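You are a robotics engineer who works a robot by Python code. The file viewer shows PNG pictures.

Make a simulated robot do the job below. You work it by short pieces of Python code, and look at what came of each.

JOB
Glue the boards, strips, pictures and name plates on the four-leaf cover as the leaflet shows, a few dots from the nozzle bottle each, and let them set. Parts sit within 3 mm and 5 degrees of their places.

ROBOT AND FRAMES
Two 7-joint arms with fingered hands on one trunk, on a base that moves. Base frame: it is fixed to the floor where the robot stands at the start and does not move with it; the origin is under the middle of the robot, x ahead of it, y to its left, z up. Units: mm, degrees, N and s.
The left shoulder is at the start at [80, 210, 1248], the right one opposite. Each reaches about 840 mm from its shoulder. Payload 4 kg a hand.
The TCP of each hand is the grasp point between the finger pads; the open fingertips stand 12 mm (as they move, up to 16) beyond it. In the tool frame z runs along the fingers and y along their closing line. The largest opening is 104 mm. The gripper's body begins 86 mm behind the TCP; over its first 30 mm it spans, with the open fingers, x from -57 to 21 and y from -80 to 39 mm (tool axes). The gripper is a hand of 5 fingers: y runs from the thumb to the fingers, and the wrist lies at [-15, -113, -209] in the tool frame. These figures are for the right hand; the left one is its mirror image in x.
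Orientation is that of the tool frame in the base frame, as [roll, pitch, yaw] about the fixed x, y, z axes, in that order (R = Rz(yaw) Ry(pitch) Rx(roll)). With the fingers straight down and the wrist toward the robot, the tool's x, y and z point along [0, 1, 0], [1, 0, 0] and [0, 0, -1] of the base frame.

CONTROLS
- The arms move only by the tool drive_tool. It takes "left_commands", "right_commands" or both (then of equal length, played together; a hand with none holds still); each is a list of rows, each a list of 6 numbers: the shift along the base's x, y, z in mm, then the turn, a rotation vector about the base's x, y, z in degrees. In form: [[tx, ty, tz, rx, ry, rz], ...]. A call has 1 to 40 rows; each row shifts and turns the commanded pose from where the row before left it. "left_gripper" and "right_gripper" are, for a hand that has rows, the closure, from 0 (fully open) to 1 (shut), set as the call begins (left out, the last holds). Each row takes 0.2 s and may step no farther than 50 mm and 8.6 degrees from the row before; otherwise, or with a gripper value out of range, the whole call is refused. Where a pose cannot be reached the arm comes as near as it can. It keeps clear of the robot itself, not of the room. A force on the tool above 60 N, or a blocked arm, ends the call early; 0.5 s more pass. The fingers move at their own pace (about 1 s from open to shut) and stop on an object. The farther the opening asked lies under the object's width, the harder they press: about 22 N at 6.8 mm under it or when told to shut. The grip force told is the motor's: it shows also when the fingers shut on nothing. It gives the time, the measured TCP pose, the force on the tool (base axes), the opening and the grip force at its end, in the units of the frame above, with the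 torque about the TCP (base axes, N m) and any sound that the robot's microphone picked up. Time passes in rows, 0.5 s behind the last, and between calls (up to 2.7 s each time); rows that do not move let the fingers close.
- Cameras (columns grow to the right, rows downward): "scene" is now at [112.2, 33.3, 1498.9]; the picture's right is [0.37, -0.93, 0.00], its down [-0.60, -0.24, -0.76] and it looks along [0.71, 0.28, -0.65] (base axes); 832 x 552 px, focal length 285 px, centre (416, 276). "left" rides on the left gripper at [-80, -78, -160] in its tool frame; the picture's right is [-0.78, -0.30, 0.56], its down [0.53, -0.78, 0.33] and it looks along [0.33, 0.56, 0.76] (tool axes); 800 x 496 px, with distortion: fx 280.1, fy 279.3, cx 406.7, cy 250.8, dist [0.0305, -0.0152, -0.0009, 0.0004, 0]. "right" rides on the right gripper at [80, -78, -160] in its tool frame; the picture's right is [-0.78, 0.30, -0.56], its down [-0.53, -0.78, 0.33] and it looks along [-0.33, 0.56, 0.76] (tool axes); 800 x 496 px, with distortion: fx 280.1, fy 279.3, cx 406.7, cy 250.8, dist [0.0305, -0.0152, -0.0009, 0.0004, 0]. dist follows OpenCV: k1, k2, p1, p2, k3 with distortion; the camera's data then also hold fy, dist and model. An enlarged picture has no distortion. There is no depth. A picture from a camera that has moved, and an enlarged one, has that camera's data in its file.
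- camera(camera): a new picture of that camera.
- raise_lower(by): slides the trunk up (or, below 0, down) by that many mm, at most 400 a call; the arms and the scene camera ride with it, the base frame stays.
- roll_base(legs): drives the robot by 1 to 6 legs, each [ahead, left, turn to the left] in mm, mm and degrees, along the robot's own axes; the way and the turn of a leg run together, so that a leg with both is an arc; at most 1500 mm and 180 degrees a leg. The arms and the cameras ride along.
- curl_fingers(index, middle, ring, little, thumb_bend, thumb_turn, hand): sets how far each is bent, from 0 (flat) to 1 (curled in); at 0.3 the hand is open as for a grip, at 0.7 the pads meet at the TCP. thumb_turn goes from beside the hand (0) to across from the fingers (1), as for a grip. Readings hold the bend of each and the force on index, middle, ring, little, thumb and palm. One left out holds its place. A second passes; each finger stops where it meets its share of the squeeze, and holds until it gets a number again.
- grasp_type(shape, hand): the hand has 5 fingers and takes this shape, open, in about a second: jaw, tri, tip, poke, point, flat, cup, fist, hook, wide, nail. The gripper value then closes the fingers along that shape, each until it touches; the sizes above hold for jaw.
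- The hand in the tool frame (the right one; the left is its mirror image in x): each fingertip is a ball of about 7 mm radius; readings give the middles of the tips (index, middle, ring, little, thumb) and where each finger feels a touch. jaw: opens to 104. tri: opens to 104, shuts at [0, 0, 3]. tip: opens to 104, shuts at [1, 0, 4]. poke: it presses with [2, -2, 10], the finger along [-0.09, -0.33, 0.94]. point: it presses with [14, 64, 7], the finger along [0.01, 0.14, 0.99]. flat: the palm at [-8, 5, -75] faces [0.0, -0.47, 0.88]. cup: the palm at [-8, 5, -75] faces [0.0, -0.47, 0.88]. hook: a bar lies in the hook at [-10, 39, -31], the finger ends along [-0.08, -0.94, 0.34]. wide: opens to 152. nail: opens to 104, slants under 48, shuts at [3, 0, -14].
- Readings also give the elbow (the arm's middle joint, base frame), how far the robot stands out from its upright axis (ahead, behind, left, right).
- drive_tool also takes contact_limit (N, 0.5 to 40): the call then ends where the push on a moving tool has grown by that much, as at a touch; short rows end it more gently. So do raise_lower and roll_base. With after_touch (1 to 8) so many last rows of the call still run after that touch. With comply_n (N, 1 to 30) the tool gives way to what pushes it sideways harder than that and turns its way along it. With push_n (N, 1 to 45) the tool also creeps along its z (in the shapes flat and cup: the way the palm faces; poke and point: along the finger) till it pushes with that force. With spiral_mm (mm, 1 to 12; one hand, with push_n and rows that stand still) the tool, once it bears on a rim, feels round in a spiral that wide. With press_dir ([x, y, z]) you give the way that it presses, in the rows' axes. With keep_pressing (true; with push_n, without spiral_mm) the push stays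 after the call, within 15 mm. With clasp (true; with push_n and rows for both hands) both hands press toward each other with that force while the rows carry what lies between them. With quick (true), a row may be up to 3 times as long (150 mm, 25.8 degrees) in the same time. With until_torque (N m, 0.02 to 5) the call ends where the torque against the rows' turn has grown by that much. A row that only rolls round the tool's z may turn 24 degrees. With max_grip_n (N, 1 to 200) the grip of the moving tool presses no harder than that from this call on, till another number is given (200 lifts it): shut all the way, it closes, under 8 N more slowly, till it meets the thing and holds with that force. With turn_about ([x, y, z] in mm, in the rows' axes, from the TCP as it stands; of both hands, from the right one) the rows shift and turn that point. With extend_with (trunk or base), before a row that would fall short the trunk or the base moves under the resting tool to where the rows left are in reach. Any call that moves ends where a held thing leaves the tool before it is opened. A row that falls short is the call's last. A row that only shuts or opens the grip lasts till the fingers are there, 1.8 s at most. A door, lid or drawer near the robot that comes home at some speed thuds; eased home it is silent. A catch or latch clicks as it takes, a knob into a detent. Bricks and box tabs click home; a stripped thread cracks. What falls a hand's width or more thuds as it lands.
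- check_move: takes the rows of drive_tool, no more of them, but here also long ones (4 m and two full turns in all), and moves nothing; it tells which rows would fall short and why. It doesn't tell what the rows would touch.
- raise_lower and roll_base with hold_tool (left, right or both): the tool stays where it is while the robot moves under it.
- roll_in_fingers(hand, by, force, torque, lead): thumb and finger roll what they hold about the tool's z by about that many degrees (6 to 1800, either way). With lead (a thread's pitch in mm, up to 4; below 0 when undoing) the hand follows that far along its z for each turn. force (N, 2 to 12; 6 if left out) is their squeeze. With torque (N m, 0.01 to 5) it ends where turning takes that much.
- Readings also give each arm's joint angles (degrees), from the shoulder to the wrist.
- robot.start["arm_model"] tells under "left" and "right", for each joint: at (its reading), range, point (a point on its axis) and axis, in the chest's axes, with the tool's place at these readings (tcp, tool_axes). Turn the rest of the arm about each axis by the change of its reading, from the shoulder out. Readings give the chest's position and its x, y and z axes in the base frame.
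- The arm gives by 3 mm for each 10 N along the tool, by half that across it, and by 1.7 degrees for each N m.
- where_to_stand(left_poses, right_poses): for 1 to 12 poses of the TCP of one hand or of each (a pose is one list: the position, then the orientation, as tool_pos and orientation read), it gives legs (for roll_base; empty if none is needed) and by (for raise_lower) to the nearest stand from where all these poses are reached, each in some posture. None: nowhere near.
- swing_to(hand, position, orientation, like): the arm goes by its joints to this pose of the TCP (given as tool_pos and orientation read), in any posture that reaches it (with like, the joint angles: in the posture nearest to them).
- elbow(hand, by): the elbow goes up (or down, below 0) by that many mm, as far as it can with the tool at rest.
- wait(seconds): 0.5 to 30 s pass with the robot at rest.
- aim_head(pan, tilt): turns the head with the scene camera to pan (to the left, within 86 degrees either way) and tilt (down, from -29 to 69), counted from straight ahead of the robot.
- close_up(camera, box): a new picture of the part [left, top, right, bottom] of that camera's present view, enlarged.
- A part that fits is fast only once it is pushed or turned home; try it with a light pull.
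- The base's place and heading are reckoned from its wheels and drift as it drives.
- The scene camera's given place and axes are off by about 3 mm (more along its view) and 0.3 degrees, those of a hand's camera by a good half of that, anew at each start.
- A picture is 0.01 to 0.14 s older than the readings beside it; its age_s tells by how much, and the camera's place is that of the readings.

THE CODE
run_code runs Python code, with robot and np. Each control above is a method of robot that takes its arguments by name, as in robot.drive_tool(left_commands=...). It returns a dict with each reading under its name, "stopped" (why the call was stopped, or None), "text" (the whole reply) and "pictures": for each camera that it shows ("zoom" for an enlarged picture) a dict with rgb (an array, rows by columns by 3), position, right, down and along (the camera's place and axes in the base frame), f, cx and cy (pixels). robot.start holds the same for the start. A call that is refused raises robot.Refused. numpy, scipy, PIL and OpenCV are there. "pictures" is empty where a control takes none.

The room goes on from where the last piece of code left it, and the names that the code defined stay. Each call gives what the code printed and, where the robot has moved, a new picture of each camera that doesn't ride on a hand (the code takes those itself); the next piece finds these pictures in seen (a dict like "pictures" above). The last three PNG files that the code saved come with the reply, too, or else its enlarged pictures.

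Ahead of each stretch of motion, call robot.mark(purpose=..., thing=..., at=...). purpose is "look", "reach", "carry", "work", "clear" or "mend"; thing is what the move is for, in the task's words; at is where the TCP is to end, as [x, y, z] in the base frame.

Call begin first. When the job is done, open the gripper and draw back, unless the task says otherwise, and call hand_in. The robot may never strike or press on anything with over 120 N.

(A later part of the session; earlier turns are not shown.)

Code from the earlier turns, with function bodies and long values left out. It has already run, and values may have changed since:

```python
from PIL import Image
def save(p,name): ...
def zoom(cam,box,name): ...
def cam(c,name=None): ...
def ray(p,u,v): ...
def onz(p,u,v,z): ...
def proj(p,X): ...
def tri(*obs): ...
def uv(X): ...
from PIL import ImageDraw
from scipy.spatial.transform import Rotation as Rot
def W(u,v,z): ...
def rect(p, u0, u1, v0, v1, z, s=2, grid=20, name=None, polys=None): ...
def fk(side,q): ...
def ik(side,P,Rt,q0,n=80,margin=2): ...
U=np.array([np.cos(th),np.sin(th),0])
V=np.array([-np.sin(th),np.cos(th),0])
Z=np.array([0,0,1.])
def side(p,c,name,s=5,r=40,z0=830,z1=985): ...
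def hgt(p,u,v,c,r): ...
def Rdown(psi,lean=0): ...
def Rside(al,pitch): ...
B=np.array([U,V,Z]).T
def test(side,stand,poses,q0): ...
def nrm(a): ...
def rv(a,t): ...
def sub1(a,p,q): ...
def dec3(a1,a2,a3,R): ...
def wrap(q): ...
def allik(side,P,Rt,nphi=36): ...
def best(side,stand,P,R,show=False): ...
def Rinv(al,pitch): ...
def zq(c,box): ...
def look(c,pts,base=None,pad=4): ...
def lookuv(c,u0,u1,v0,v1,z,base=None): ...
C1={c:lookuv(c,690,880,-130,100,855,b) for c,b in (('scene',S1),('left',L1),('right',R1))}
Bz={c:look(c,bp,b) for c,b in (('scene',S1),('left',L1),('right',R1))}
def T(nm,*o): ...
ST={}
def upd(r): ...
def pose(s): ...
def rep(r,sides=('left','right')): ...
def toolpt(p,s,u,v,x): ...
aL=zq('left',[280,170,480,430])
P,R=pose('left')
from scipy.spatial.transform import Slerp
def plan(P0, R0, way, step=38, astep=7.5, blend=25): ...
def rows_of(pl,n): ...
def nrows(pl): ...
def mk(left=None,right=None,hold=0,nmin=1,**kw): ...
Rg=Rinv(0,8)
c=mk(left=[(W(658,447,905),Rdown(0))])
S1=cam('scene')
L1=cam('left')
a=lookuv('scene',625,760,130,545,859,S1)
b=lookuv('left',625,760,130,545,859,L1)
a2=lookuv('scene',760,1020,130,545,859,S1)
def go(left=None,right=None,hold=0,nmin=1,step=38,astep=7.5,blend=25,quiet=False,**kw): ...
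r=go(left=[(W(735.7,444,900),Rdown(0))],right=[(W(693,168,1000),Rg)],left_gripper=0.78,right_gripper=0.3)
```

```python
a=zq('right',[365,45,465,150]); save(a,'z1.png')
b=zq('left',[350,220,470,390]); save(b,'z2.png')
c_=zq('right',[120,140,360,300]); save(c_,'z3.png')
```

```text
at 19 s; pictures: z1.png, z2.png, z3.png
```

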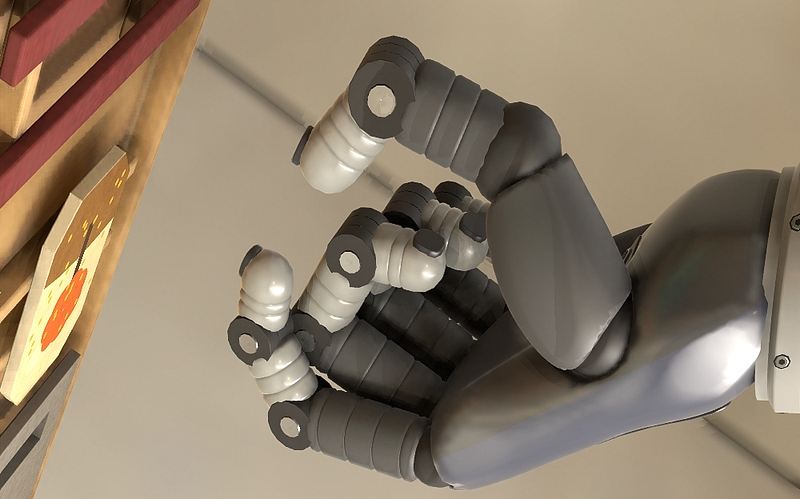

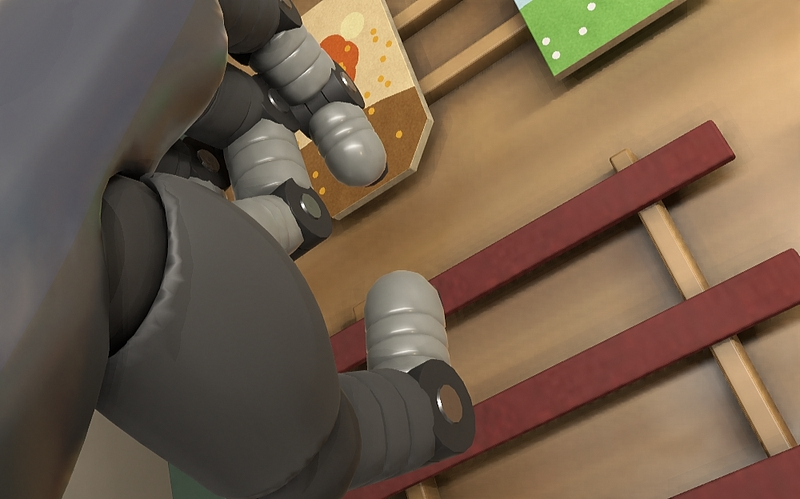

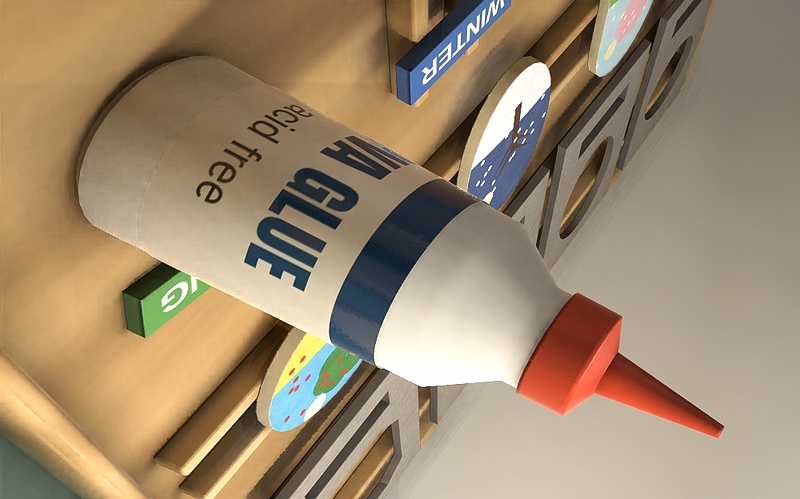

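```python
T('tip s-r2',(Bz['scene'],415,183),(c_,722,431)); T('tip l-r2',(Bz['left'],381,200),(c_,722,431)); 
T('spring nr top r1-r2',(Bz['right'],343,163),(c_,139,299)); T('spring s-r2',(Bz['scene'],516,299),(c_,139,299))
T('winter nr top r1-r2',(Bz['right'],60,102),(c_,409,70))
tp=tri((Bz['scene'],415,183),(c_,722,431))[0]
for nm,px,r_ in [('bottom',(112,100),19.5),('cyl top',(440,260),19.5)]: print(nm,hgt(c_,*px,tp,r_))
# diameter from silhouette
o,d1=ray(c_,330,343); o,d2=ray(c_,436,179)
for d in (d1,d2):
    n=nrm(np.cross(d,Z)); print('dist of axis from tangent',(tp-o)@n)
r=robot.wait(seconds=0.5) if False else None
P,R=pose('left'); print(proj(a,[P+R@np.array(t) for t in ST['left_fingertips']]).round(0))
for nm,px in [('thumb nail tip',(295,164)),('thumb nail base',(308,126)),('thumb ball bottom',(302,170)),('thumb ball inner',(325,193)),('thumb ball c',(326,168)),('thumb IP low',(350,85)),('idx nail tip',(258,246)),('idx nail base',(240,272)),('idx ball c',(268,274)),('idx inner',(270,250)),('idx DIP low',(229,335)),('idx PIP low',(268,425))]:
    print(nm,toolpt(a,'left',*px,-2))
```

```text
tip s-r2 [700.6 170.4 962.3] [1.6, 1.6]
tip l-r2 [698.8 166.7 962.4] [1.2, 1.2]
spring nr top r1-r2 [730.8 150.4 846.7] [1.3, 1.3]
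spring s-r2 [732.1 151.  846. ] [1.4, 1.4]
winter nr top r1-r2 [723.3 227.4 854.7] [0.9, 0.9]
bottom 843.8516606786394
cyl top 900.4106861492048
dist of axis from tangent -20.994450124222446
dist of axis from tangent 17.18509146167786
[[269. 289.]
 [420. 274.]
 [466. 252.]
 [497. 246.]
 [333. 168.]]
thumb nail tip [ -2.  -14.4  -6.3]
thumb nail base [ -2.  -24.4  -5.3]
thumb ball bottom [ -2.  -14.2  -8.5]
thumb ball inner [ -2.  -12.8 -16. ]
thumb ball c [ -2.  -18.3 -13.6]
thumb IP low [ -2.  -38.6 -10.3]
idx nail tip [-2.  10.5 -6.3]
idx nail base [-2.  20.  -4.9]
idx ball c [ -2.   15.7 -11.8]
idx inner [-2.   9.4 -9.6]
idx DIP low [-2.  38.8 -9.2]
idx PIP low [ -2.   57.3 -30.5]
at 19 s; pictures: none, as the robot has not moved
```

```python
robot.mark(purpose='reach',thing='nozzle bottle',at=W(696.5,169.5,878).tolist())
r=go(right=[(W(692,169.5,930),Rg),(W(696.5,169.5,878),Rg)],step=30)
a=look('scene',[W(700+x,168+y,z) for x in (-70,45) for y in (-70,70) for z in (845,970)],S1); save(a,'z1.png')
R3=cam('right','r.png'); L3=cam('left','l.png')
```

```text
t 20.3 stopped: None 
  right uvz [697.7 168.7 876.9] ori [-178.8, 82.2, -169.6] F [-1.0, 0.1, -0.3] w 73.6 gf 0.1 ff [0.0, 0.0, 0.0, 0.1, 0.1, 0.1]
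     tips [[9.1, 42.7, 4.2], [-8.5, 43.6, 4.3], [-25.0, -6.8, -54.4], [-37.2, -8.6, -60.6], [0.0, -43.7, 2.8]] q [-19, 48, -114, 73, -41, -73, 33]
at 20 s; pictures: scene, z1.png, r.png, l.png
```

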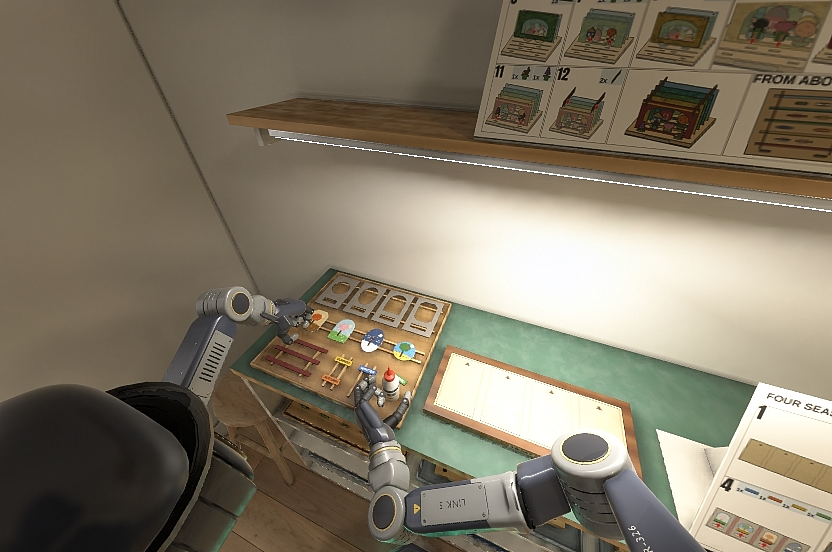

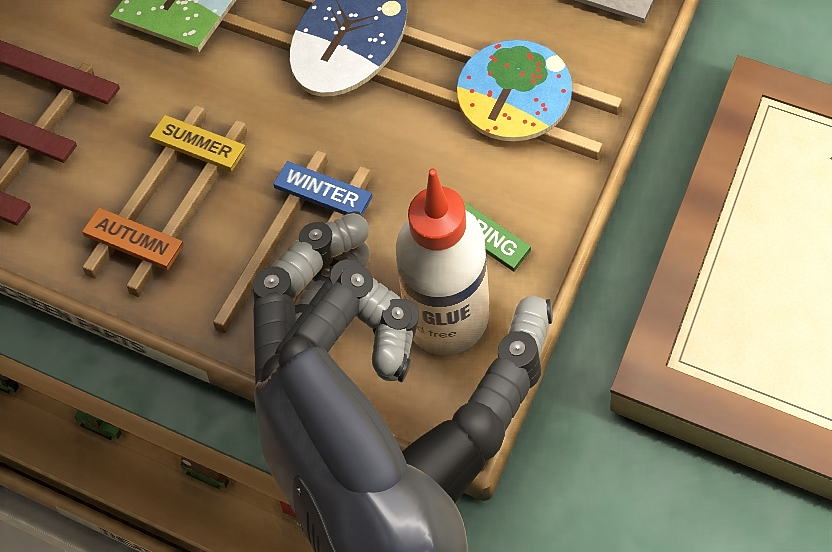

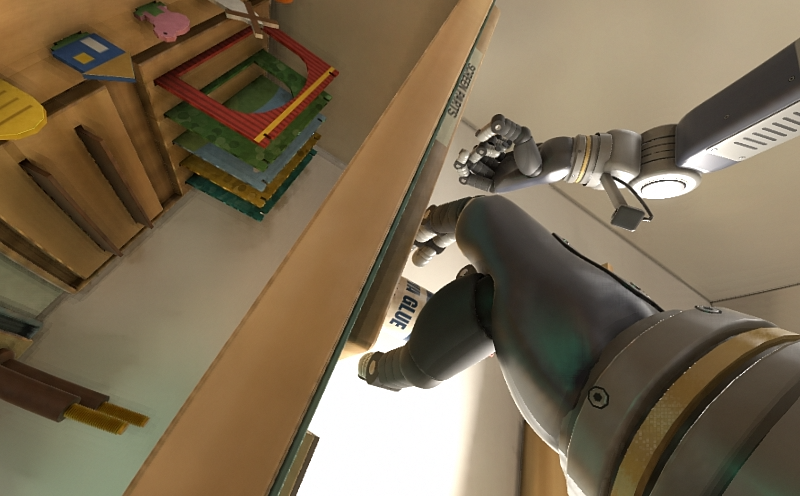

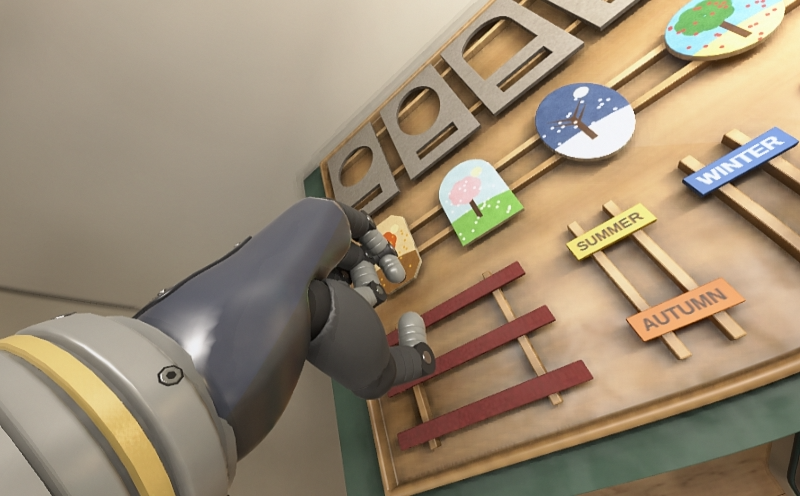

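```python
print('thumb',uv(onz(a,531,312,877)),'middle',uv(onz(a,352,230,886)),'bottle tip',uv(onz(a,433,171,962)),uv(onz(a,433,171,966)))
P,R=pose('right'); print([uv(P+R@np.array(t)) for t in ST['right_fingertips']])
S2=seen['scene']
b=lookuv('scene',690,880,-340,-110,860,S2); rect(b,680,890,-345,-105,860,4,10,'z1.png')
rect(C1['scene'],680,890,-135,105,860,4,10,'z2.png');
```

```text
thumb [699.6 129.8 877. ] middle [700.7 217.3 886. ] bottle tip [700.  171.6 962. ] [697.9 170.2 966. ]
[array([700.8, 211.4, 867.2]), array([703.3, 212.3, 884.6]), array([647.2, 162.2, 909.1]), array([642.7, 160.4, 922. ]), array([700.4, 125. , 876.6])]
at 20 s; pictures: z1.png, z2.png
```

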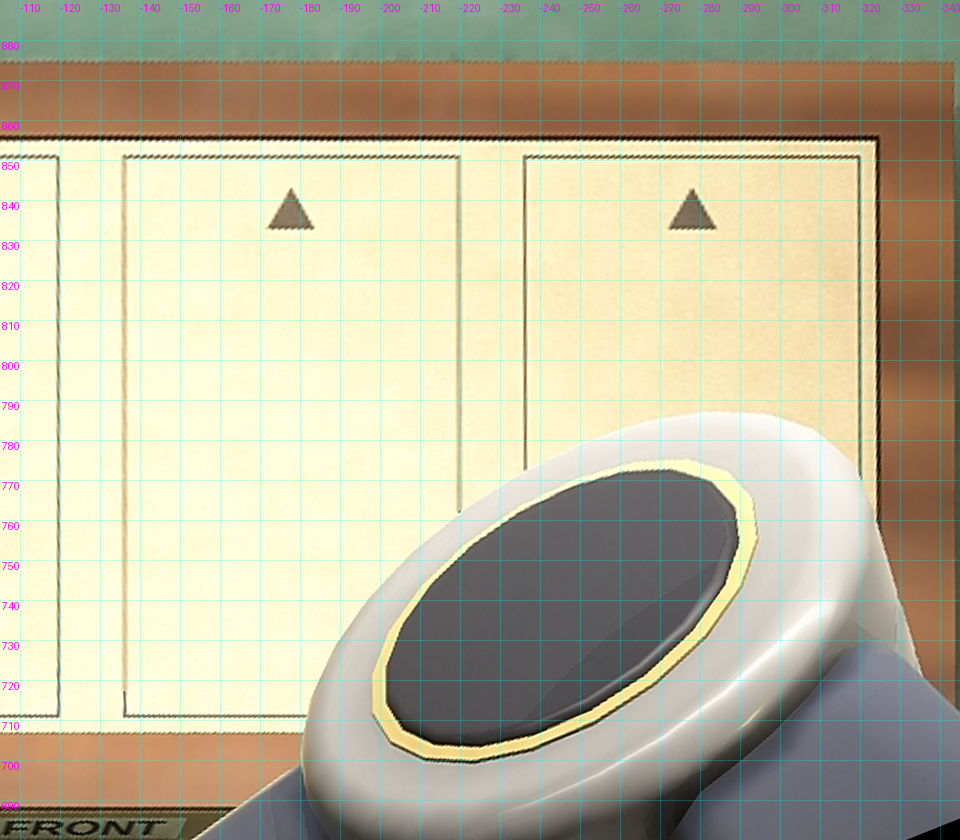

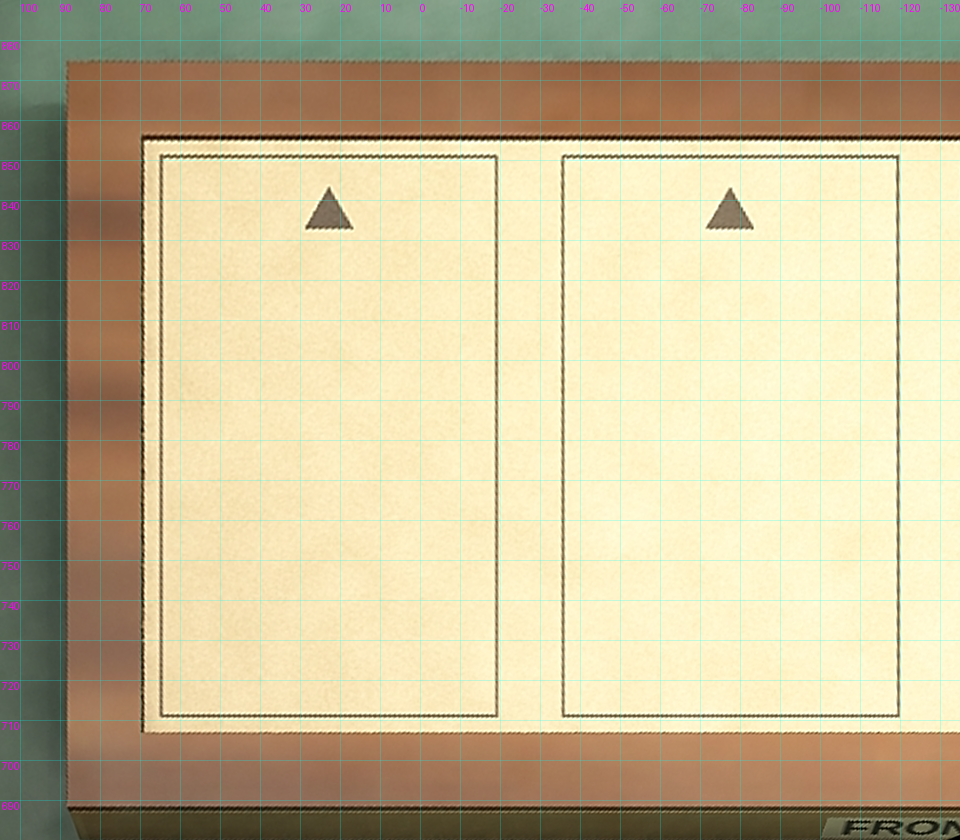

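```python
r=robot.drive_tool(right_commands=[list(-1.0*V-0.7*U)+[0,0,0]]+[[0]*6]*7,right_gripper=1.0,max_grip_n=6); rep(r,['right'])
a=look('scene',[W(700+x,168+y,z) for x in (-70,45) for y in (-70,70) for z in (845,970)],S1); save(a,'z1.png')
```

```text
t 22.3 stopped: None 
  right uvz [695.9 167.7 877.6] ori [-178.8, 82.2, -169.6] F [0.3, -0.5, -1.1] w 33.9 gf 5.8 ff [2.5, 1.9, 0.0, 0.0, 4.3, 0.1]
     tips [[8.9, 21.3, 4.5], [-9.7, 22.2, 3.7], [-25.4, -6.5, -57.5], [-36.1, -8.6, -62.8], [-0.3, -28.8, 3.0]] q [-19, 48, -114, 73, -41, -74, 33]
at 22 s; pictures: scene, z1.png
```

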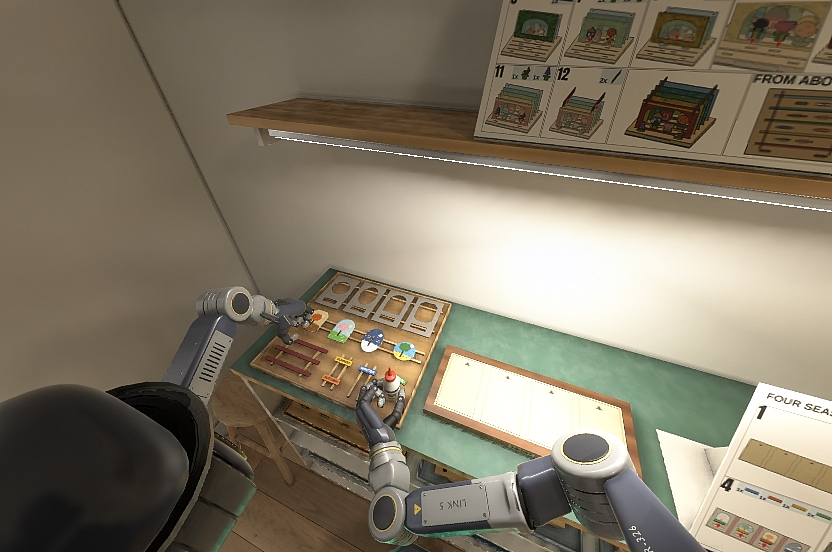

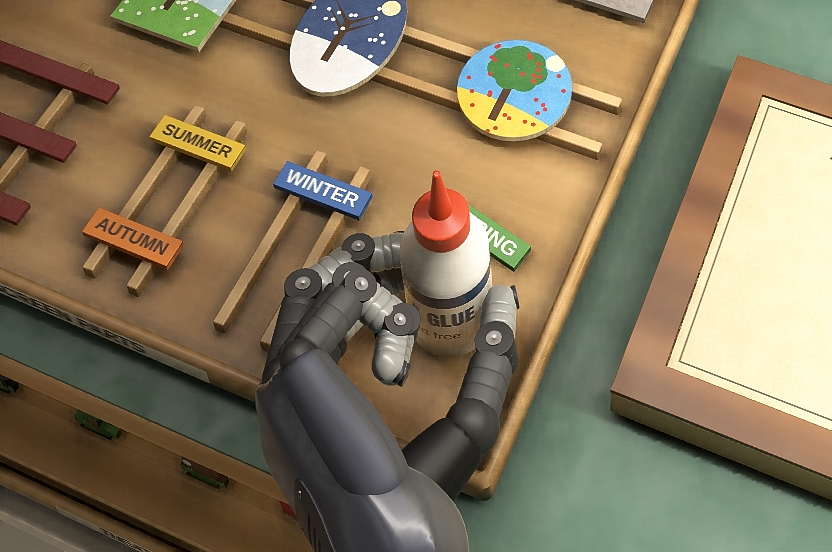

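```python
L3=cam('left')
a=lookuv('left',650,750,220,520,857,L3); rect(a,640,770,215,525,857,4,10,'z1.png')
b=zq('left',[360,225,470,395]); 
P,R=pose('left'); print(uv(P),b['position'],R.T@(b['position']-P))
def mark_pts(p,pts,name,rad=None):
    I=Image.fromarray(np.asarray(p['rgb']).astype(np.uint8)); d=ImageDraw.Draw(I)
    for X in pts:
        q=proj(p,X)[0]; d.ellipse([q[0]-2,q[1]-2,q[0]+2,q[1]+2],fill=(0,255,0))
        if rad:
            o=np.array(p['position']); ax=nrm(X-o); e1=nrm(np.cross(ax,Z)); e2=np.cross(ax,e1)
            cc=proj(p,[X+rad*(np.cos(t)*e1+np.sin(t)*e2) for t in np.linspace(0,2*np.pi,40)]); d.line([tuple(x) for x in cc],fill=(0,255,0))
    I.save(name)
mark_pts(b,[P+R@np.array(ST['left_fingertips'][i]) for i in (0,4)],'z2.png',7.5)
```

```text
[733.7 440.8 901.7] [ 589.5  465.6 1060.7] [ -77.86698437  -77.07390217 -158.46108781]
at 22 s; pictures: z1.png, z2.png
```

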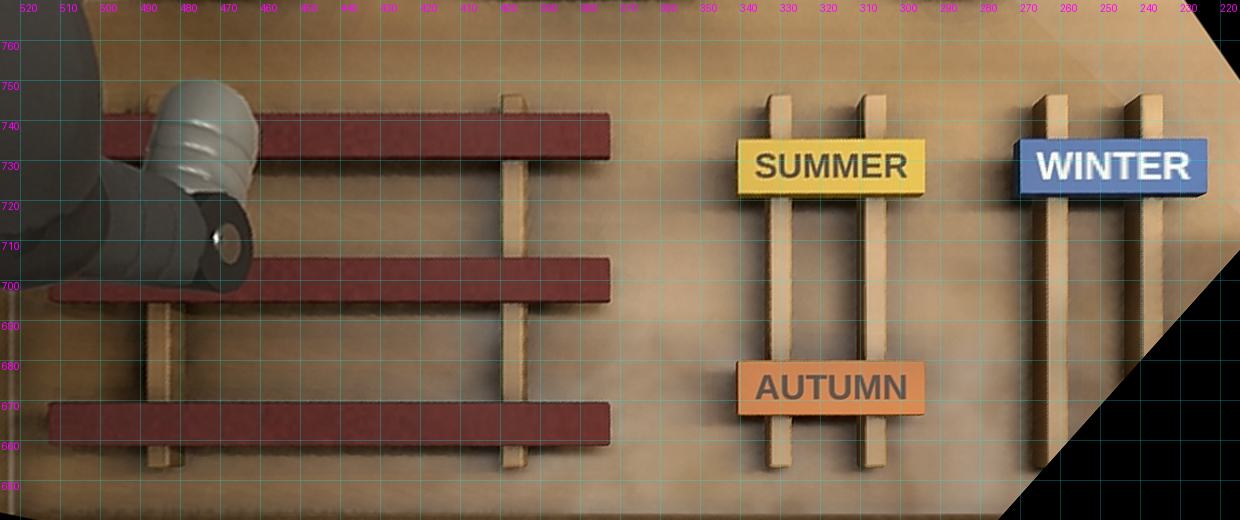

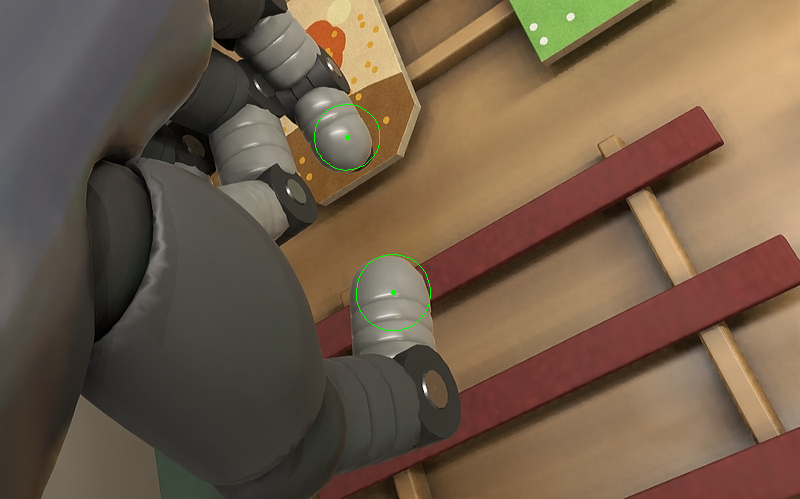

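```python
robot.mark(purpose='reach',thing='first strip',at=W(736.3,445,848).tolist())
r=go(left=[(W(736.3,445,857),Rdown(0))],step=25)
P,R=pose('left'); d=W(736.3,445,0)-P; d[2]=0
r=robot.drive_tool(left_commands=[list(d+[0,0,-1])+[0,0,0]]+[[0,0,-1,0,0,0]]*9,contact_limit=1.5); rep(r,['left']); print([l for l in r['text'].split('\n') if 'touch' in l])
b=zq('left',[340,225,540,395]); save(b,'z1.png')
```

```text
t 23.6 stopped: None 
  left uvz [736.3 446.4 856.2] ori [179.8, 0.0, 99.2] F [-0.9, 0.7, -0.3] w 22.8 gf 0.1 ff [0.0, 0.0, 0.1, 0.0, 0.0, 0.0]
     tips [[-2.3, 19.1, -13.9], [8.9, -3.4, -46.9], [24.9, -7.1, -55.0], [36.8, -7.4, -61.9], [-1.6, -19.2, -15.1]] q [-86, -39, 111, 84, 52, -64, -27]
t 26.1 stopped: stopped in row 10 (left hand): the force on the tool changed by as much as was asked; the commanded pose now lies on the row's line, as far along as the tool got 
  left uvz [736.  445.8 849.1] ori [179.8, 0.1, 99.2] F [-0.3, 0.5, 0.0] w 22.8 gf 0.0 ff [0.1, 0.1, 0.0, 0.0, 0.5, 0.0]
     tips [[-2.3, 19.1, -13.9], [8.9, -3.4, -46.9], [24.9, -7.1, -55.0], [36.8, -7.4, -61.9], [-1.6, -19.2, -15.1]] q [-86, -38, 110, 83, 52, -63, -28]
['left_touch: [-, -, -, -, [-0.7, -30.2, -8.5]]', 'right_touch: [[8.0, 15.8, 3.8], [-7.9, 16.0, 2.6], -, -, [-0.4, -22.2, 4.7]]']
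at 26 s; pictures: scene, z1.png
```

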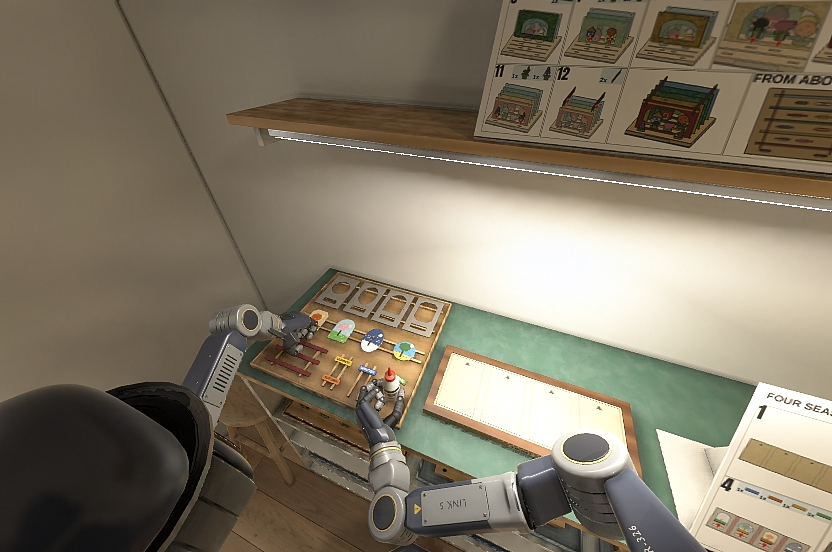

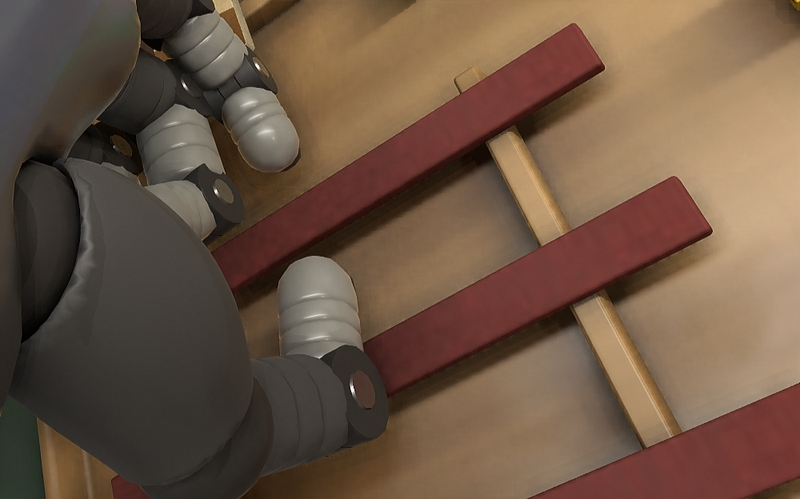

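```python
def touch(r): print([l for l in r['text'].split('\n') if '_touch' in l])
r=robot.drive_tool(left_commands=[[0]*6]*4,left_gripper=1.0,max_grip_n=5); rep(r,['left']); touch(r)
b=zq('left',[340,225,540,395]); save(b,'z1.png')
```

```text
t 28.5 stopped: None 
  left uvz [736.1 445.7 849.4] ori [179.8, 0.1, 99.2] F [0.5, 0.3, 1.3] w 4.1 gf 5.0 ff [5.5, 0.0, 0.0, 0.1, 5.2, 0.0]
     tips [[-4.5, 8.3, -14.1], [8.6, -3.4, -56.7], [23.2, -6.7, -62.7], [36.1, -6.9, -69.0], [-3.3, -12.9, -15.6]] q [-86, -38, 110, 83, 52, -63, -28]
['left_touch: [[-0.8, 2.9, -8.2], -, -, -, [-0.1, -8.1, -7.9]]', 'right_touch: [[8.9, 15.9, 4.4], [-8.2, 16.0, 2.9], -, -, [0.0, -22.5, 4.5]]']
at 29 s; pictures: scene, z1.png
```

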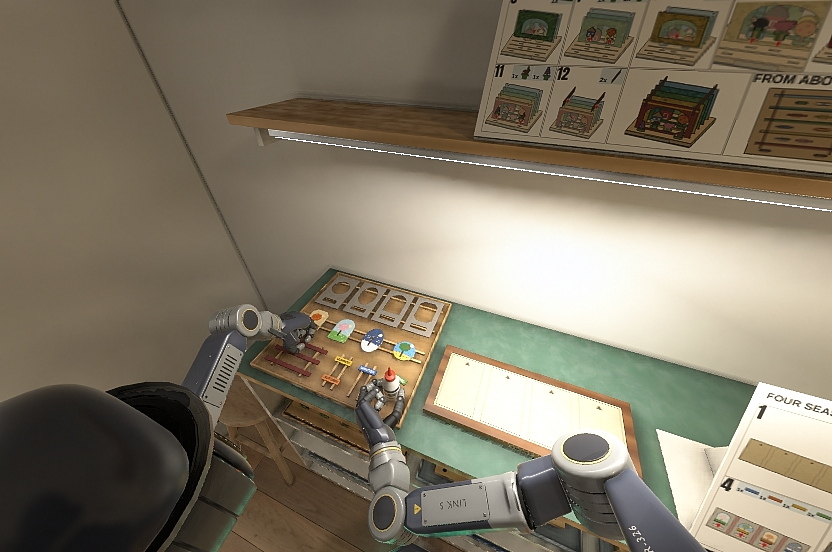

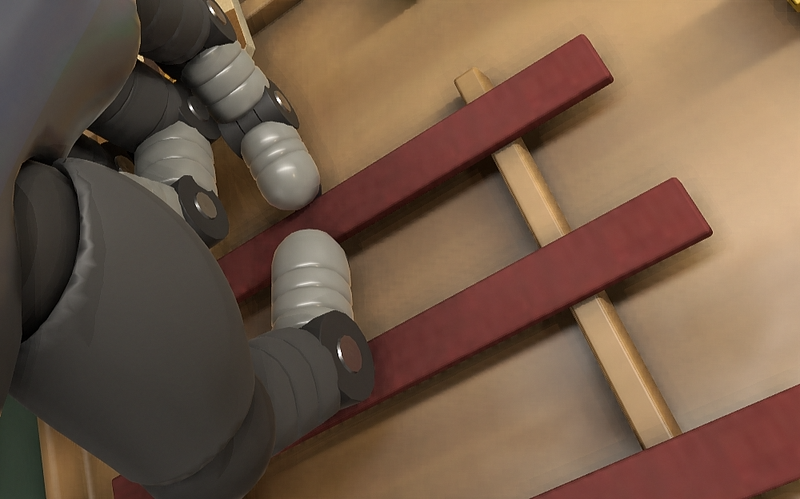

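```python
robot.mark(purpose='carry',thing='first strip and nozzle bottle',at=W(736,446,900).tolist())
PL,RL=pose('left'); PR,RR=pose('right')
bottle_pose=(PR.copy(),RR.copy())
n_tool=RR.T@Z; tip_tool=np.array([0,-3.4,3.7])+84.5*n_tool; print(n_tool,tip_tool)
r=go(left=[(PL+[0,0,50],Rdown(0))],right=[(PR+[0,0,100],RR)],step=20)
touch(r)
b=zq('left',[300,200,560,420]); save(b,'z1.png')
def Rax(head,roll,pitch=7):
    # right hand, last-joint axis at given heading; roll 0: thumb-down grasp, 90: palm down, 180: nozzle down
    h=Rot.from_euler('z',head,degrees=True).apply(U); p=np.radians(pitch); a=h*np.cos(p)-Z*np.sin(p); up=h*np.sin(p)+Z*np.cos(p)
    x=rv(a,np.radians(roll))@(-up); w=np.cross(a,x); return np.array([x,0.6*a+0.8*w,0.8*a-0.6*w]).T
for ro in (0,90,180): print(ro,(B.T@Rax(37,ro)).round(2))
Rglue=Rside(35,8)
def noz(u,v,z,R=None):
    R=Rglue if R is None else R
    return (W(u,v,z)-R@tip_tool,R)
wayR=[(W(720,90,1000),Rax(18,90,8)),noz(741,-28,890)]
print(robot.check_move(**mk(right=wayR,left=[(W(820,175,925),Rdown(-90))]))['text'])
```

```text
[-0.99074784 -0.00284221 -0.13568581] [-83.71819252  -3.64016696  -7.76545076]
t 30.3 stopped: None 
  left uvz [738.5 446.  899.9] ori [180.0, -0.4, 99.2] F [0.5, 0.2, 0.1] w 3.8 gf 5.1 ff [4.8, 0.0, 0.0, 0.0, 4.9, 0.0]
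     tips [[-4.5, 8.3, -14.1], [8.6, -3.4, -56.7], [25.1, -5.7, -63.7], [35.7, -6.5, -69.1], [-1.3, -12.6, -15.2]] q [-87, -43, 112, 89, 53, -69, -22]
  right uvz [696.4 167.5 977.3] ori [-179.4, 82.1, -170.1] F [0.4, 0.1, -0.6] w 32.3 gf 6.0 ff [3.3, 2.9, 0.0, 0.1, 6.2, 0.0]
     tips [[9.2, 22.4, 3.6], [-8.6, 21.0, 3.5], [-25.0, -4.6, -65.5], [-36.9, -5.9, -69.6], [1.0, -26.9, 3.2]] q [-14, 56, -108, 91, -32, -77, 18]
['left_touch: [[-0.4, 3.2, -7.5], -, -, -, [0.6, -8.0, -6.9]]', 'right_touch: [[7.9, 16.8, 5.9], [-8.3, 15.8, 2.7], -, -, [-0.4, -21.8, 3.9]]']
0 [[-0.1  -0.01  1.  ]
 [-0.07  1.   -0.  ]
 [-0.99 -0.07 -0.1 ]]
90 [[-0.6   0.55  0.58]
 [ 0.8   0.42  0.43]
 [-0.    0.72 -0.69]]
180 [[ 0.1   0.96  0.27]
 [ 0.07 -0.28  0.96]
 [ 0.99 -0.07 -0.1 ]]
left hand would fall short: row 16, 17, 18, 19, 20, 21, 22, 23, 24, 25, 26 (row 16: joint 1, 2 at its end (1 is at the shoulder); short by 6.0 mm and 2.0 degrees; another posture of the arm reaches the last pose; with extend_with the robot looks for a place from which the rows are in reach)
left fingertips at the last pose, as now bent (base frame): [[777.0, 295.0, 936.0], [788.0, 308.0, 980.0], [803.0, 314.0, 987.0], [814.0, 316.0, 992.0], [775.0, 316.0, 938.0]]
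right fingertips at the last pose, as now bent (base frame): [[771.0, 93.0, 981.0], [768.0, 92.0, 964.0], [699.0, 61.0, 957.0], [694.0, 57.0, 946.0], [735.0, 127.0, 972.0]]
at 30 s; pictures: scene, z1.png
```

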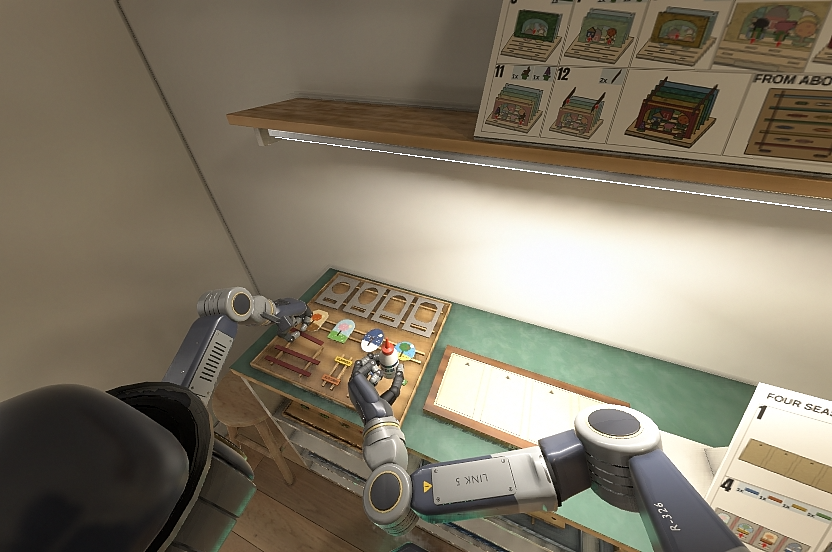

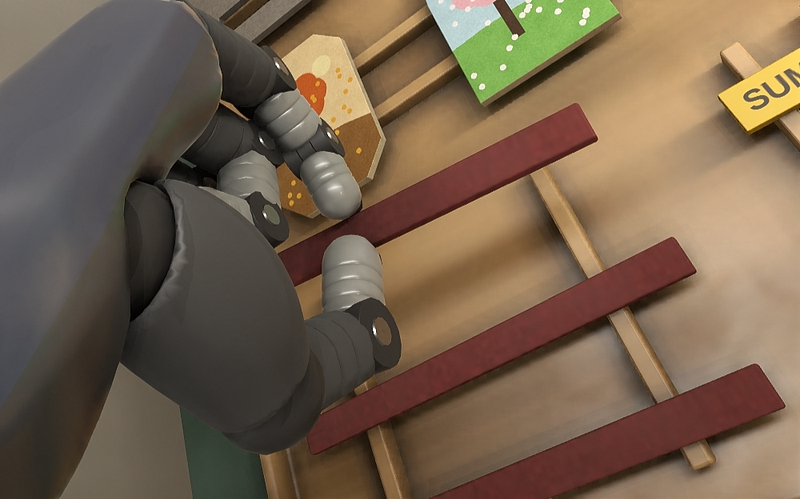

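```python
def chest():
    return np.array(ST['chest position']), np.array(ST['chest axes']).T
def fam(side,P,R,nphi=36,zmin=900):
    c,A=chest(); o=allik(side,A.T@(P-c),A.T@R,nphi)
    for mg,q,e in o:
        E=uv(A@e+c)
        if E[2]>zmin and E[2]<1300 and mg>3: print('   ',int(mg),q.round(0).astype(int).tolist(),E.round(0))
print('now'); fam('left',*pose('left'),24)
print('wait -90'); fam('left',W(820,175,925),Rdown(-90),24)
print('strip1'); fam('left',W(781,-30,860),Rdown(-90),24)
print('leaf4'); fam('left',W(735,-280,870),Rdown(0),24)
print('board1'); fam('left',W(900,478,870),Rdown(0),24)
```

```text
73. 1030.]
    21 [14, 35, 52, 87, 6, -93, -64] [540. 194. 997.]
    23 [29, 29, 29, 87, 17, -91, -54] [494. 224. 977.]
    27 [50, 26, -2, 87, 28, -87, -44] [449. 259. 971.]
    11 [50, 26, -2, 87, -152, 87, 136] [449. 259. 971.]
    33 [72, 29, -32, 87, 38, -82, -35] [407. 299. 979.]
    21 [72, 29, -32, 87, -142, 82, 145] [407. 299. 979.]
wait -90
    12 [32, 48, -34, 64, 64, -103, -81] [ 551.  293. 1037.]
    12 [32, 48, -34, 64, -116, 103, 99] [ 551.  293. 1037.]
    19 [39, 54, -51, 64, 77, -95, -78] [ 547.  332. 1061.]
    19 [39, 54, -51, 64, -103, 95, 102] [ 547.  332. 1061.]
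    27 [44, 60, -67, 64, 89, -88, -78] [ 547.  364. 1094.]
    27 [44, 60, -67, 64, -91, 87, 102] [ 547.  364. 1094.]
    35 [47, 68, -80, 64, 102, -80, -78] [ 551.  386. 1134.]
    35 [47, 68, -80, 64, -78, 80, 102] [ 551.  386. 1134.]
    42 [47, 76, -93, 64, 116, -72, -81] [ 558.  399. 1177.]
    42 [47, 76, -93, 64, -64, 72, 99] [ 558.  399. 1177.]
    33 [46, 84, -106, 64, 130, -65, -86] [ 570.  399. 1222.]
    40 [46, 84, -106, 64, -50, 65, 94] [ 570.  399. 1222.]
    18 [43, 91, -118, 64, 146, -60, -92] [ 583.  388. 1264.]
    28 [43, 91, -118, 64, -34, 60, 88] [ 583.  388. 1264.]
    20 [-12, 95, 127, 64, -88, -88, -142] [ 665.   95. 1289.]
    20 [-12, 95, 127, 64, 92, 88, 38] [ 665.   95. 1289.]
    18 [-16, 89, 114, 64, -75, -96, -141] [ 661.   72. 1250.]
    18 [-16, 89, 114, 64, 105, 96, 39] [ 661.   72. 1250.]
    11 [-18, 81, 101, 64, -62, -104, -138] [ 653.   60. 1206.]
    11 [-18, 81, 101, 64, 118, 104, 42] [ 653.   60. 1206.]
    4 [-19, 73, 89, 64, -48, -110, -133] [ 642.   60. 1161.]
    4 [-19, 73, 89, 64, 132, 110, 47] [ 642.   60. 1161.]
    5 [22, 45, -14, 64, 50, -110, -86] [ 558.  249. 1023.]
    5 [22, 45, -14, 64, -130, 109, 94] [ 558.  249. 1023.]
strip1
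    28 [5, 34, -27, 71, 49, -87, -66] [528. 193. 990.]
    28 [5, 34, -27, 71, -131, 87, 114] [528. 193. 990.]
    35 [16, 39, -49, 71, 61, -80, -61] [ 544.  236. 1008.]
    35 [16, 39, -49, 71, -119, 80, 119] [ 544.  236. 1008.]
    43 [23, 47, -66, 71, 72, -72, -58] [ 564.  272. 1037.]
    43 [23, 47, -66, 71, -108, 72, 122] [ 564.  272. 1037.]
    51 [27, 55, -80, 71, 84, -63, -56] [ 585.  298. 1074.]
    47 [27, 55, -80, 71, -96, 63, 124] [ 585.  298. 1074.]
    54 [27, 64, -93, 71, 96, -55, -56] [ 606.  312. 1117.]
    47 [27, 64, -93, 71, -84, 55, 124] [ 606.  312. 1117.]
    42 [26, 72, -105, 71, 110, -46, -58] [ 626.  314. 1163.]
    42 [26, 72, -105, 71, -70, 46, 122] [ 626.  314. 1163.]
    30 [23, 81, -116, 71, 127, -38, -64] [ 644.  302. 1208.]
    30 [23, 81, -116, 71, -53, 38, 116] [ 644.  302. 1208.]
    16 [18, 88, -128, 71, 148, -32, -75] [ 657.  279. 1250.]
    19 [18, 88, -128, 71, -32, 32, 105] [ 657.  279. 1250.]
    6 [12, 94, -140, 71, -6, 30, 89] [ 665.  246. 1286.]
    8 [-37, 93, 138, 71, -77, -68, -134] [ 608.  -18. 1281.]
    8 [-37, 93, 138, 71, 103, 68, 46] [ 608.  -18. 1281.]
    21 [-43, 87, 126, 71, -66, -76, -131] [ 587.  -44. 1244.]
    21 [-43, 87, 126, 71, 114, 76, 49] [ 587.  -44. 1244.]
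    31 [-47, 79, 114, 71, -55, -84, -127] [ 566.  -58. 1201.]
    31 [-47, 79, 114, 71, 125, 84, 53] [ 566.  -58. 1201.]
    24 [-50, 71, 103, 71, -43, -91, -121] [ 546.  -60. 1155.]
    24 [-50, 71, 103, 71, 137, 91, 59] [ 546.  -60. 1155.]
    19 [-51, 62, 91, 71, -30, -96, -114] [ 529.  -48. 1110.]
    14 [-51, 62, 91, 71, 150, 96, 66] [ 529.  -48. 1110.]
    15 [-50, 54, 78, 71, -17, -99, -106] [ 516.  -25. 1068.]
    14 [-46, 45, 64, 71, -3, -101, -97] [ 507.    8. 1032.]
    14 [-39, 38, 46, 71, 11, -100, -88] [ 504.   50. 1005.]
    17 [-27, 33, 24, 71, 24, -97, -80] [507.  97. 988.]
    8 [-27, 33, 24, 71, -156, 97, 100] [507.  97. 988.]
    22 [-11, 32, -2, 71, 37, -93, -72] [515. 146. 983.]
    21 [-11, 32, -2, 71, -143, 93, 108] [515. 146. 983.]
leaf4
    33 [-73, 49, 29, 50, -51, -72, 55] [ 430.  -37. 1038.]
    33 [-73, 49, 29, 50, 129, 72, -125] [ 430.  -37. 1038.]
    38 [-65, 47, 10, 50, -39, -76, 60] [ 460.  -16. 1028.]
    22 [-65, 47, 10, 50, 141, 76, -120] [ 460.  -16. 1028.]
    35 [-57, 47, -10, 50, -26, -80, 65] [ 493.    2. 1028.]
    10 [-57, 47, -10, 50, 154, 80, -115] [ 493.    2. 1028.]
    33 [-49, 49, -29, 50, -14, -82, 71] [ 526.   17. 1038.]
    32 [-42, 53, -47, 50, -1, -82, 77] [ 558.   28. 1056.]
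    33 [-38, 58, -63, 50, 12, -82, 84] [ 585.   34. 1081.]
    35 [-35, 64, -78, 50, 25, -80, 90] [ 606.   34. 1112.]
    8 [-35, 64, -78, 50, -155, 80, -90] [ 606.   34. 1112.]
    38 [-35, 70, -91, 50, 37, -77, 95] [ 621.   28. 1146.]
    21 [-35, 70, -91, 50, -143, 77, -85] [ 621.   28. 1146.]
    42 [-35, 76, -105, 50, 49, -72, 100] [ 627.   18. 1182.]
    33 [-35, 76, -105, 50, -131, 72, -80] [ 627.   18. 1182.]
    29 [-38, 82, -118, 50, 62, -67, 104] [ 624.    3. 1216.]
    29 [-38, 82, -118, 50, -118, 67, -76] [ 624.    3. 1216.]
    15 [-41, 87, -131, 50, 74, -61, 107] [ 613.  -16. 1247.]
    15 [-41, 87, -131, 50, -106, 61, -73] [ 613.  -16. 1247.]
    5 [-80, 87, 131, 50, -158, -34, 67] [ 413. -128. 1247.]
    15 [-80, 87, 131, 50, 22, 34, -113] [ 413. -128. 1247.]
    22 [-84, 82, 118, 50, -137, -37, 58] [ 391. -128. 1216.]
    22 [-84, 82, 118, 50, 43, 37, -122] [ 391. -128. 1216.]
    20 [-86, 76, 105, 50, -119, -42, 52] [ 377. -123. 1182.]
    20 [-86, 76, 105, 50, 61, 42, -128] [ 377. -123. 1182.]
    19 [-87, 70, 91, 50, -103, -48, 49] [ 371. -112. 1146.]
    19 [-87, 70, 91, 50, 77, 48, -131] [ 371. -112. 1146.]
    20 [-87, 64, 78, 50, -89, -54, 48] [ 374.  -97. 1112.]
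    20 [-87, 64, 78, 50, 91, 54, -132] [ 374.  -97. 1112.]
    8 [96, -58, -117, 50, -76, -61, 49] [ 385.  -79. 1081.]
    8 [96, -58, -117, 50, 104, 61, -131] [ 385.  -79. 1081.]
    22 [-84, 58, 63, 50, -76, -61, 49] [ 385.  -79. 1081.]
    22 [-84, 58, 63, 50, 104, 61, -131] [ 385.  -79. 1081.]
    6 [100, -53, -133, 50, -63, -66, 51] [ 404.  -58. 1056.]
    6 [100, -53, -133, 50, 117, 66, -129] [ 404.  -58. 1056.]
    27 [-80, 53, 47, 50, -63, -66, 51] [ 404.  -58. 1056.]
    27 [-80, 53, 47, 50, 117, 66, -129] [ 404.  -58. 1056.]
board1
    38 [47, 53, -26, 41, 41, -60, -36] [ 526.  346. 1055.]
    25 [47, 53, -26, 41, -139, 60, 144] [ 526.  346. 1055.]
    38 [52, 56, -43, 41, 53, -56, -32] [ 512.  370. 1070.]
    24 [52, 56, -43, 41, -127, 56, 148] [ 512.  370. 1070.]
    38 [56, 60, -59, 41, 65, -52, -29] [ 503.  393. 1092.]
    20 [56, 60, -59, 41, -115, 51, 151] [ 503.  393. 1092.]
    38 [59, 65, -74, 41, 78, -47, -27] [ 500.  411. 1118.]
    18 [59, 65, -74, 41, -102, 47, 153] [ 500.  411. 1118.]
    38 [59, 70, -89, 41, 92, -41, -26] [ 502.  424. 1147.]
    18 [59, 70, -89, 41, -88, 41, 154] [ 502.  424. 1147.]
    38 [59, 75, -103, 41, 107, -36, -27] [ 509.  430. 1178.]
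    19 [59, 75, -103, 41, -73, 36, 153] [ 509.  430. 1178.]
    30 [57, 80, -116, 41, 124, -32, -31] [ 522.  430. 1207.]
    23 [57, 80, -116, 41, -56, 32, 149] [ 522.  430. 1207.]
    16 [54, 85, -130, 41, 145, -28, -39] [ 538.  423. 1234.]
    16 [54, 85, -130, 41, -35, 28, 141] [ 538.  423. 1234.]
    3 [50, 88, -144, 41, -12, 26, 131] [ 558.  410. 1256.]
    15 [22, 85, 132, 41, -77, -47, -83] [ 660.  270. 1237.]
    15 [22, 85, 132, 41, 103, 47, 97] [ 660.  270. 1237.]
    29 [19, 81, 118, 41, -65, -52, -81] [ 663.  252. 1210.]
    29 [19, 81, 118, 41, 115, 52, 99] [ 663.  252. 1210.]
    38 [17, 76, 104, 41, -53, -56, -78] [ 661.  239. 1181.]
    36 [17, 76, 104, 41, 127, 56, 102] [ 661.  239. 1181.]
    38 [17, 71, 90, 41, -41, -60, -74] [ 654.  233. 1150.]
    24 [17, 71, 90, 41, 139, 60, 106] [ 654.  233. 1150.]
    38 [17, 66, 76, 41, -29, -63, -69] [ 641.  233. 1121.]
    13 [17, 66, 76, 41, 151, 63, 111] [ 641.  233. 1121.]
    38 [19, 61, 61, 41, -17, -65, -63] [ 625.  240. 1094.]
    38 [23, 57, 45, 41, -6, -66, -58] [ 605.  253. 1072.]
    38 [28, 54, 28, 41, 6, -66, -52] [ 584.  272. 1057.]
    38 [34, 52, 10, 41, 18, -65, -46] [ 563.  294. 1048.]
    38 [41, 52, -8, 41, 30, -63, -41] [ 543.  320. 1048.]
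    13 [41, 52, -8, 41, -150, 63, 139] [ 543.  320. 1048.]
at 30 s; pictures: none, as the robot has not moved
```

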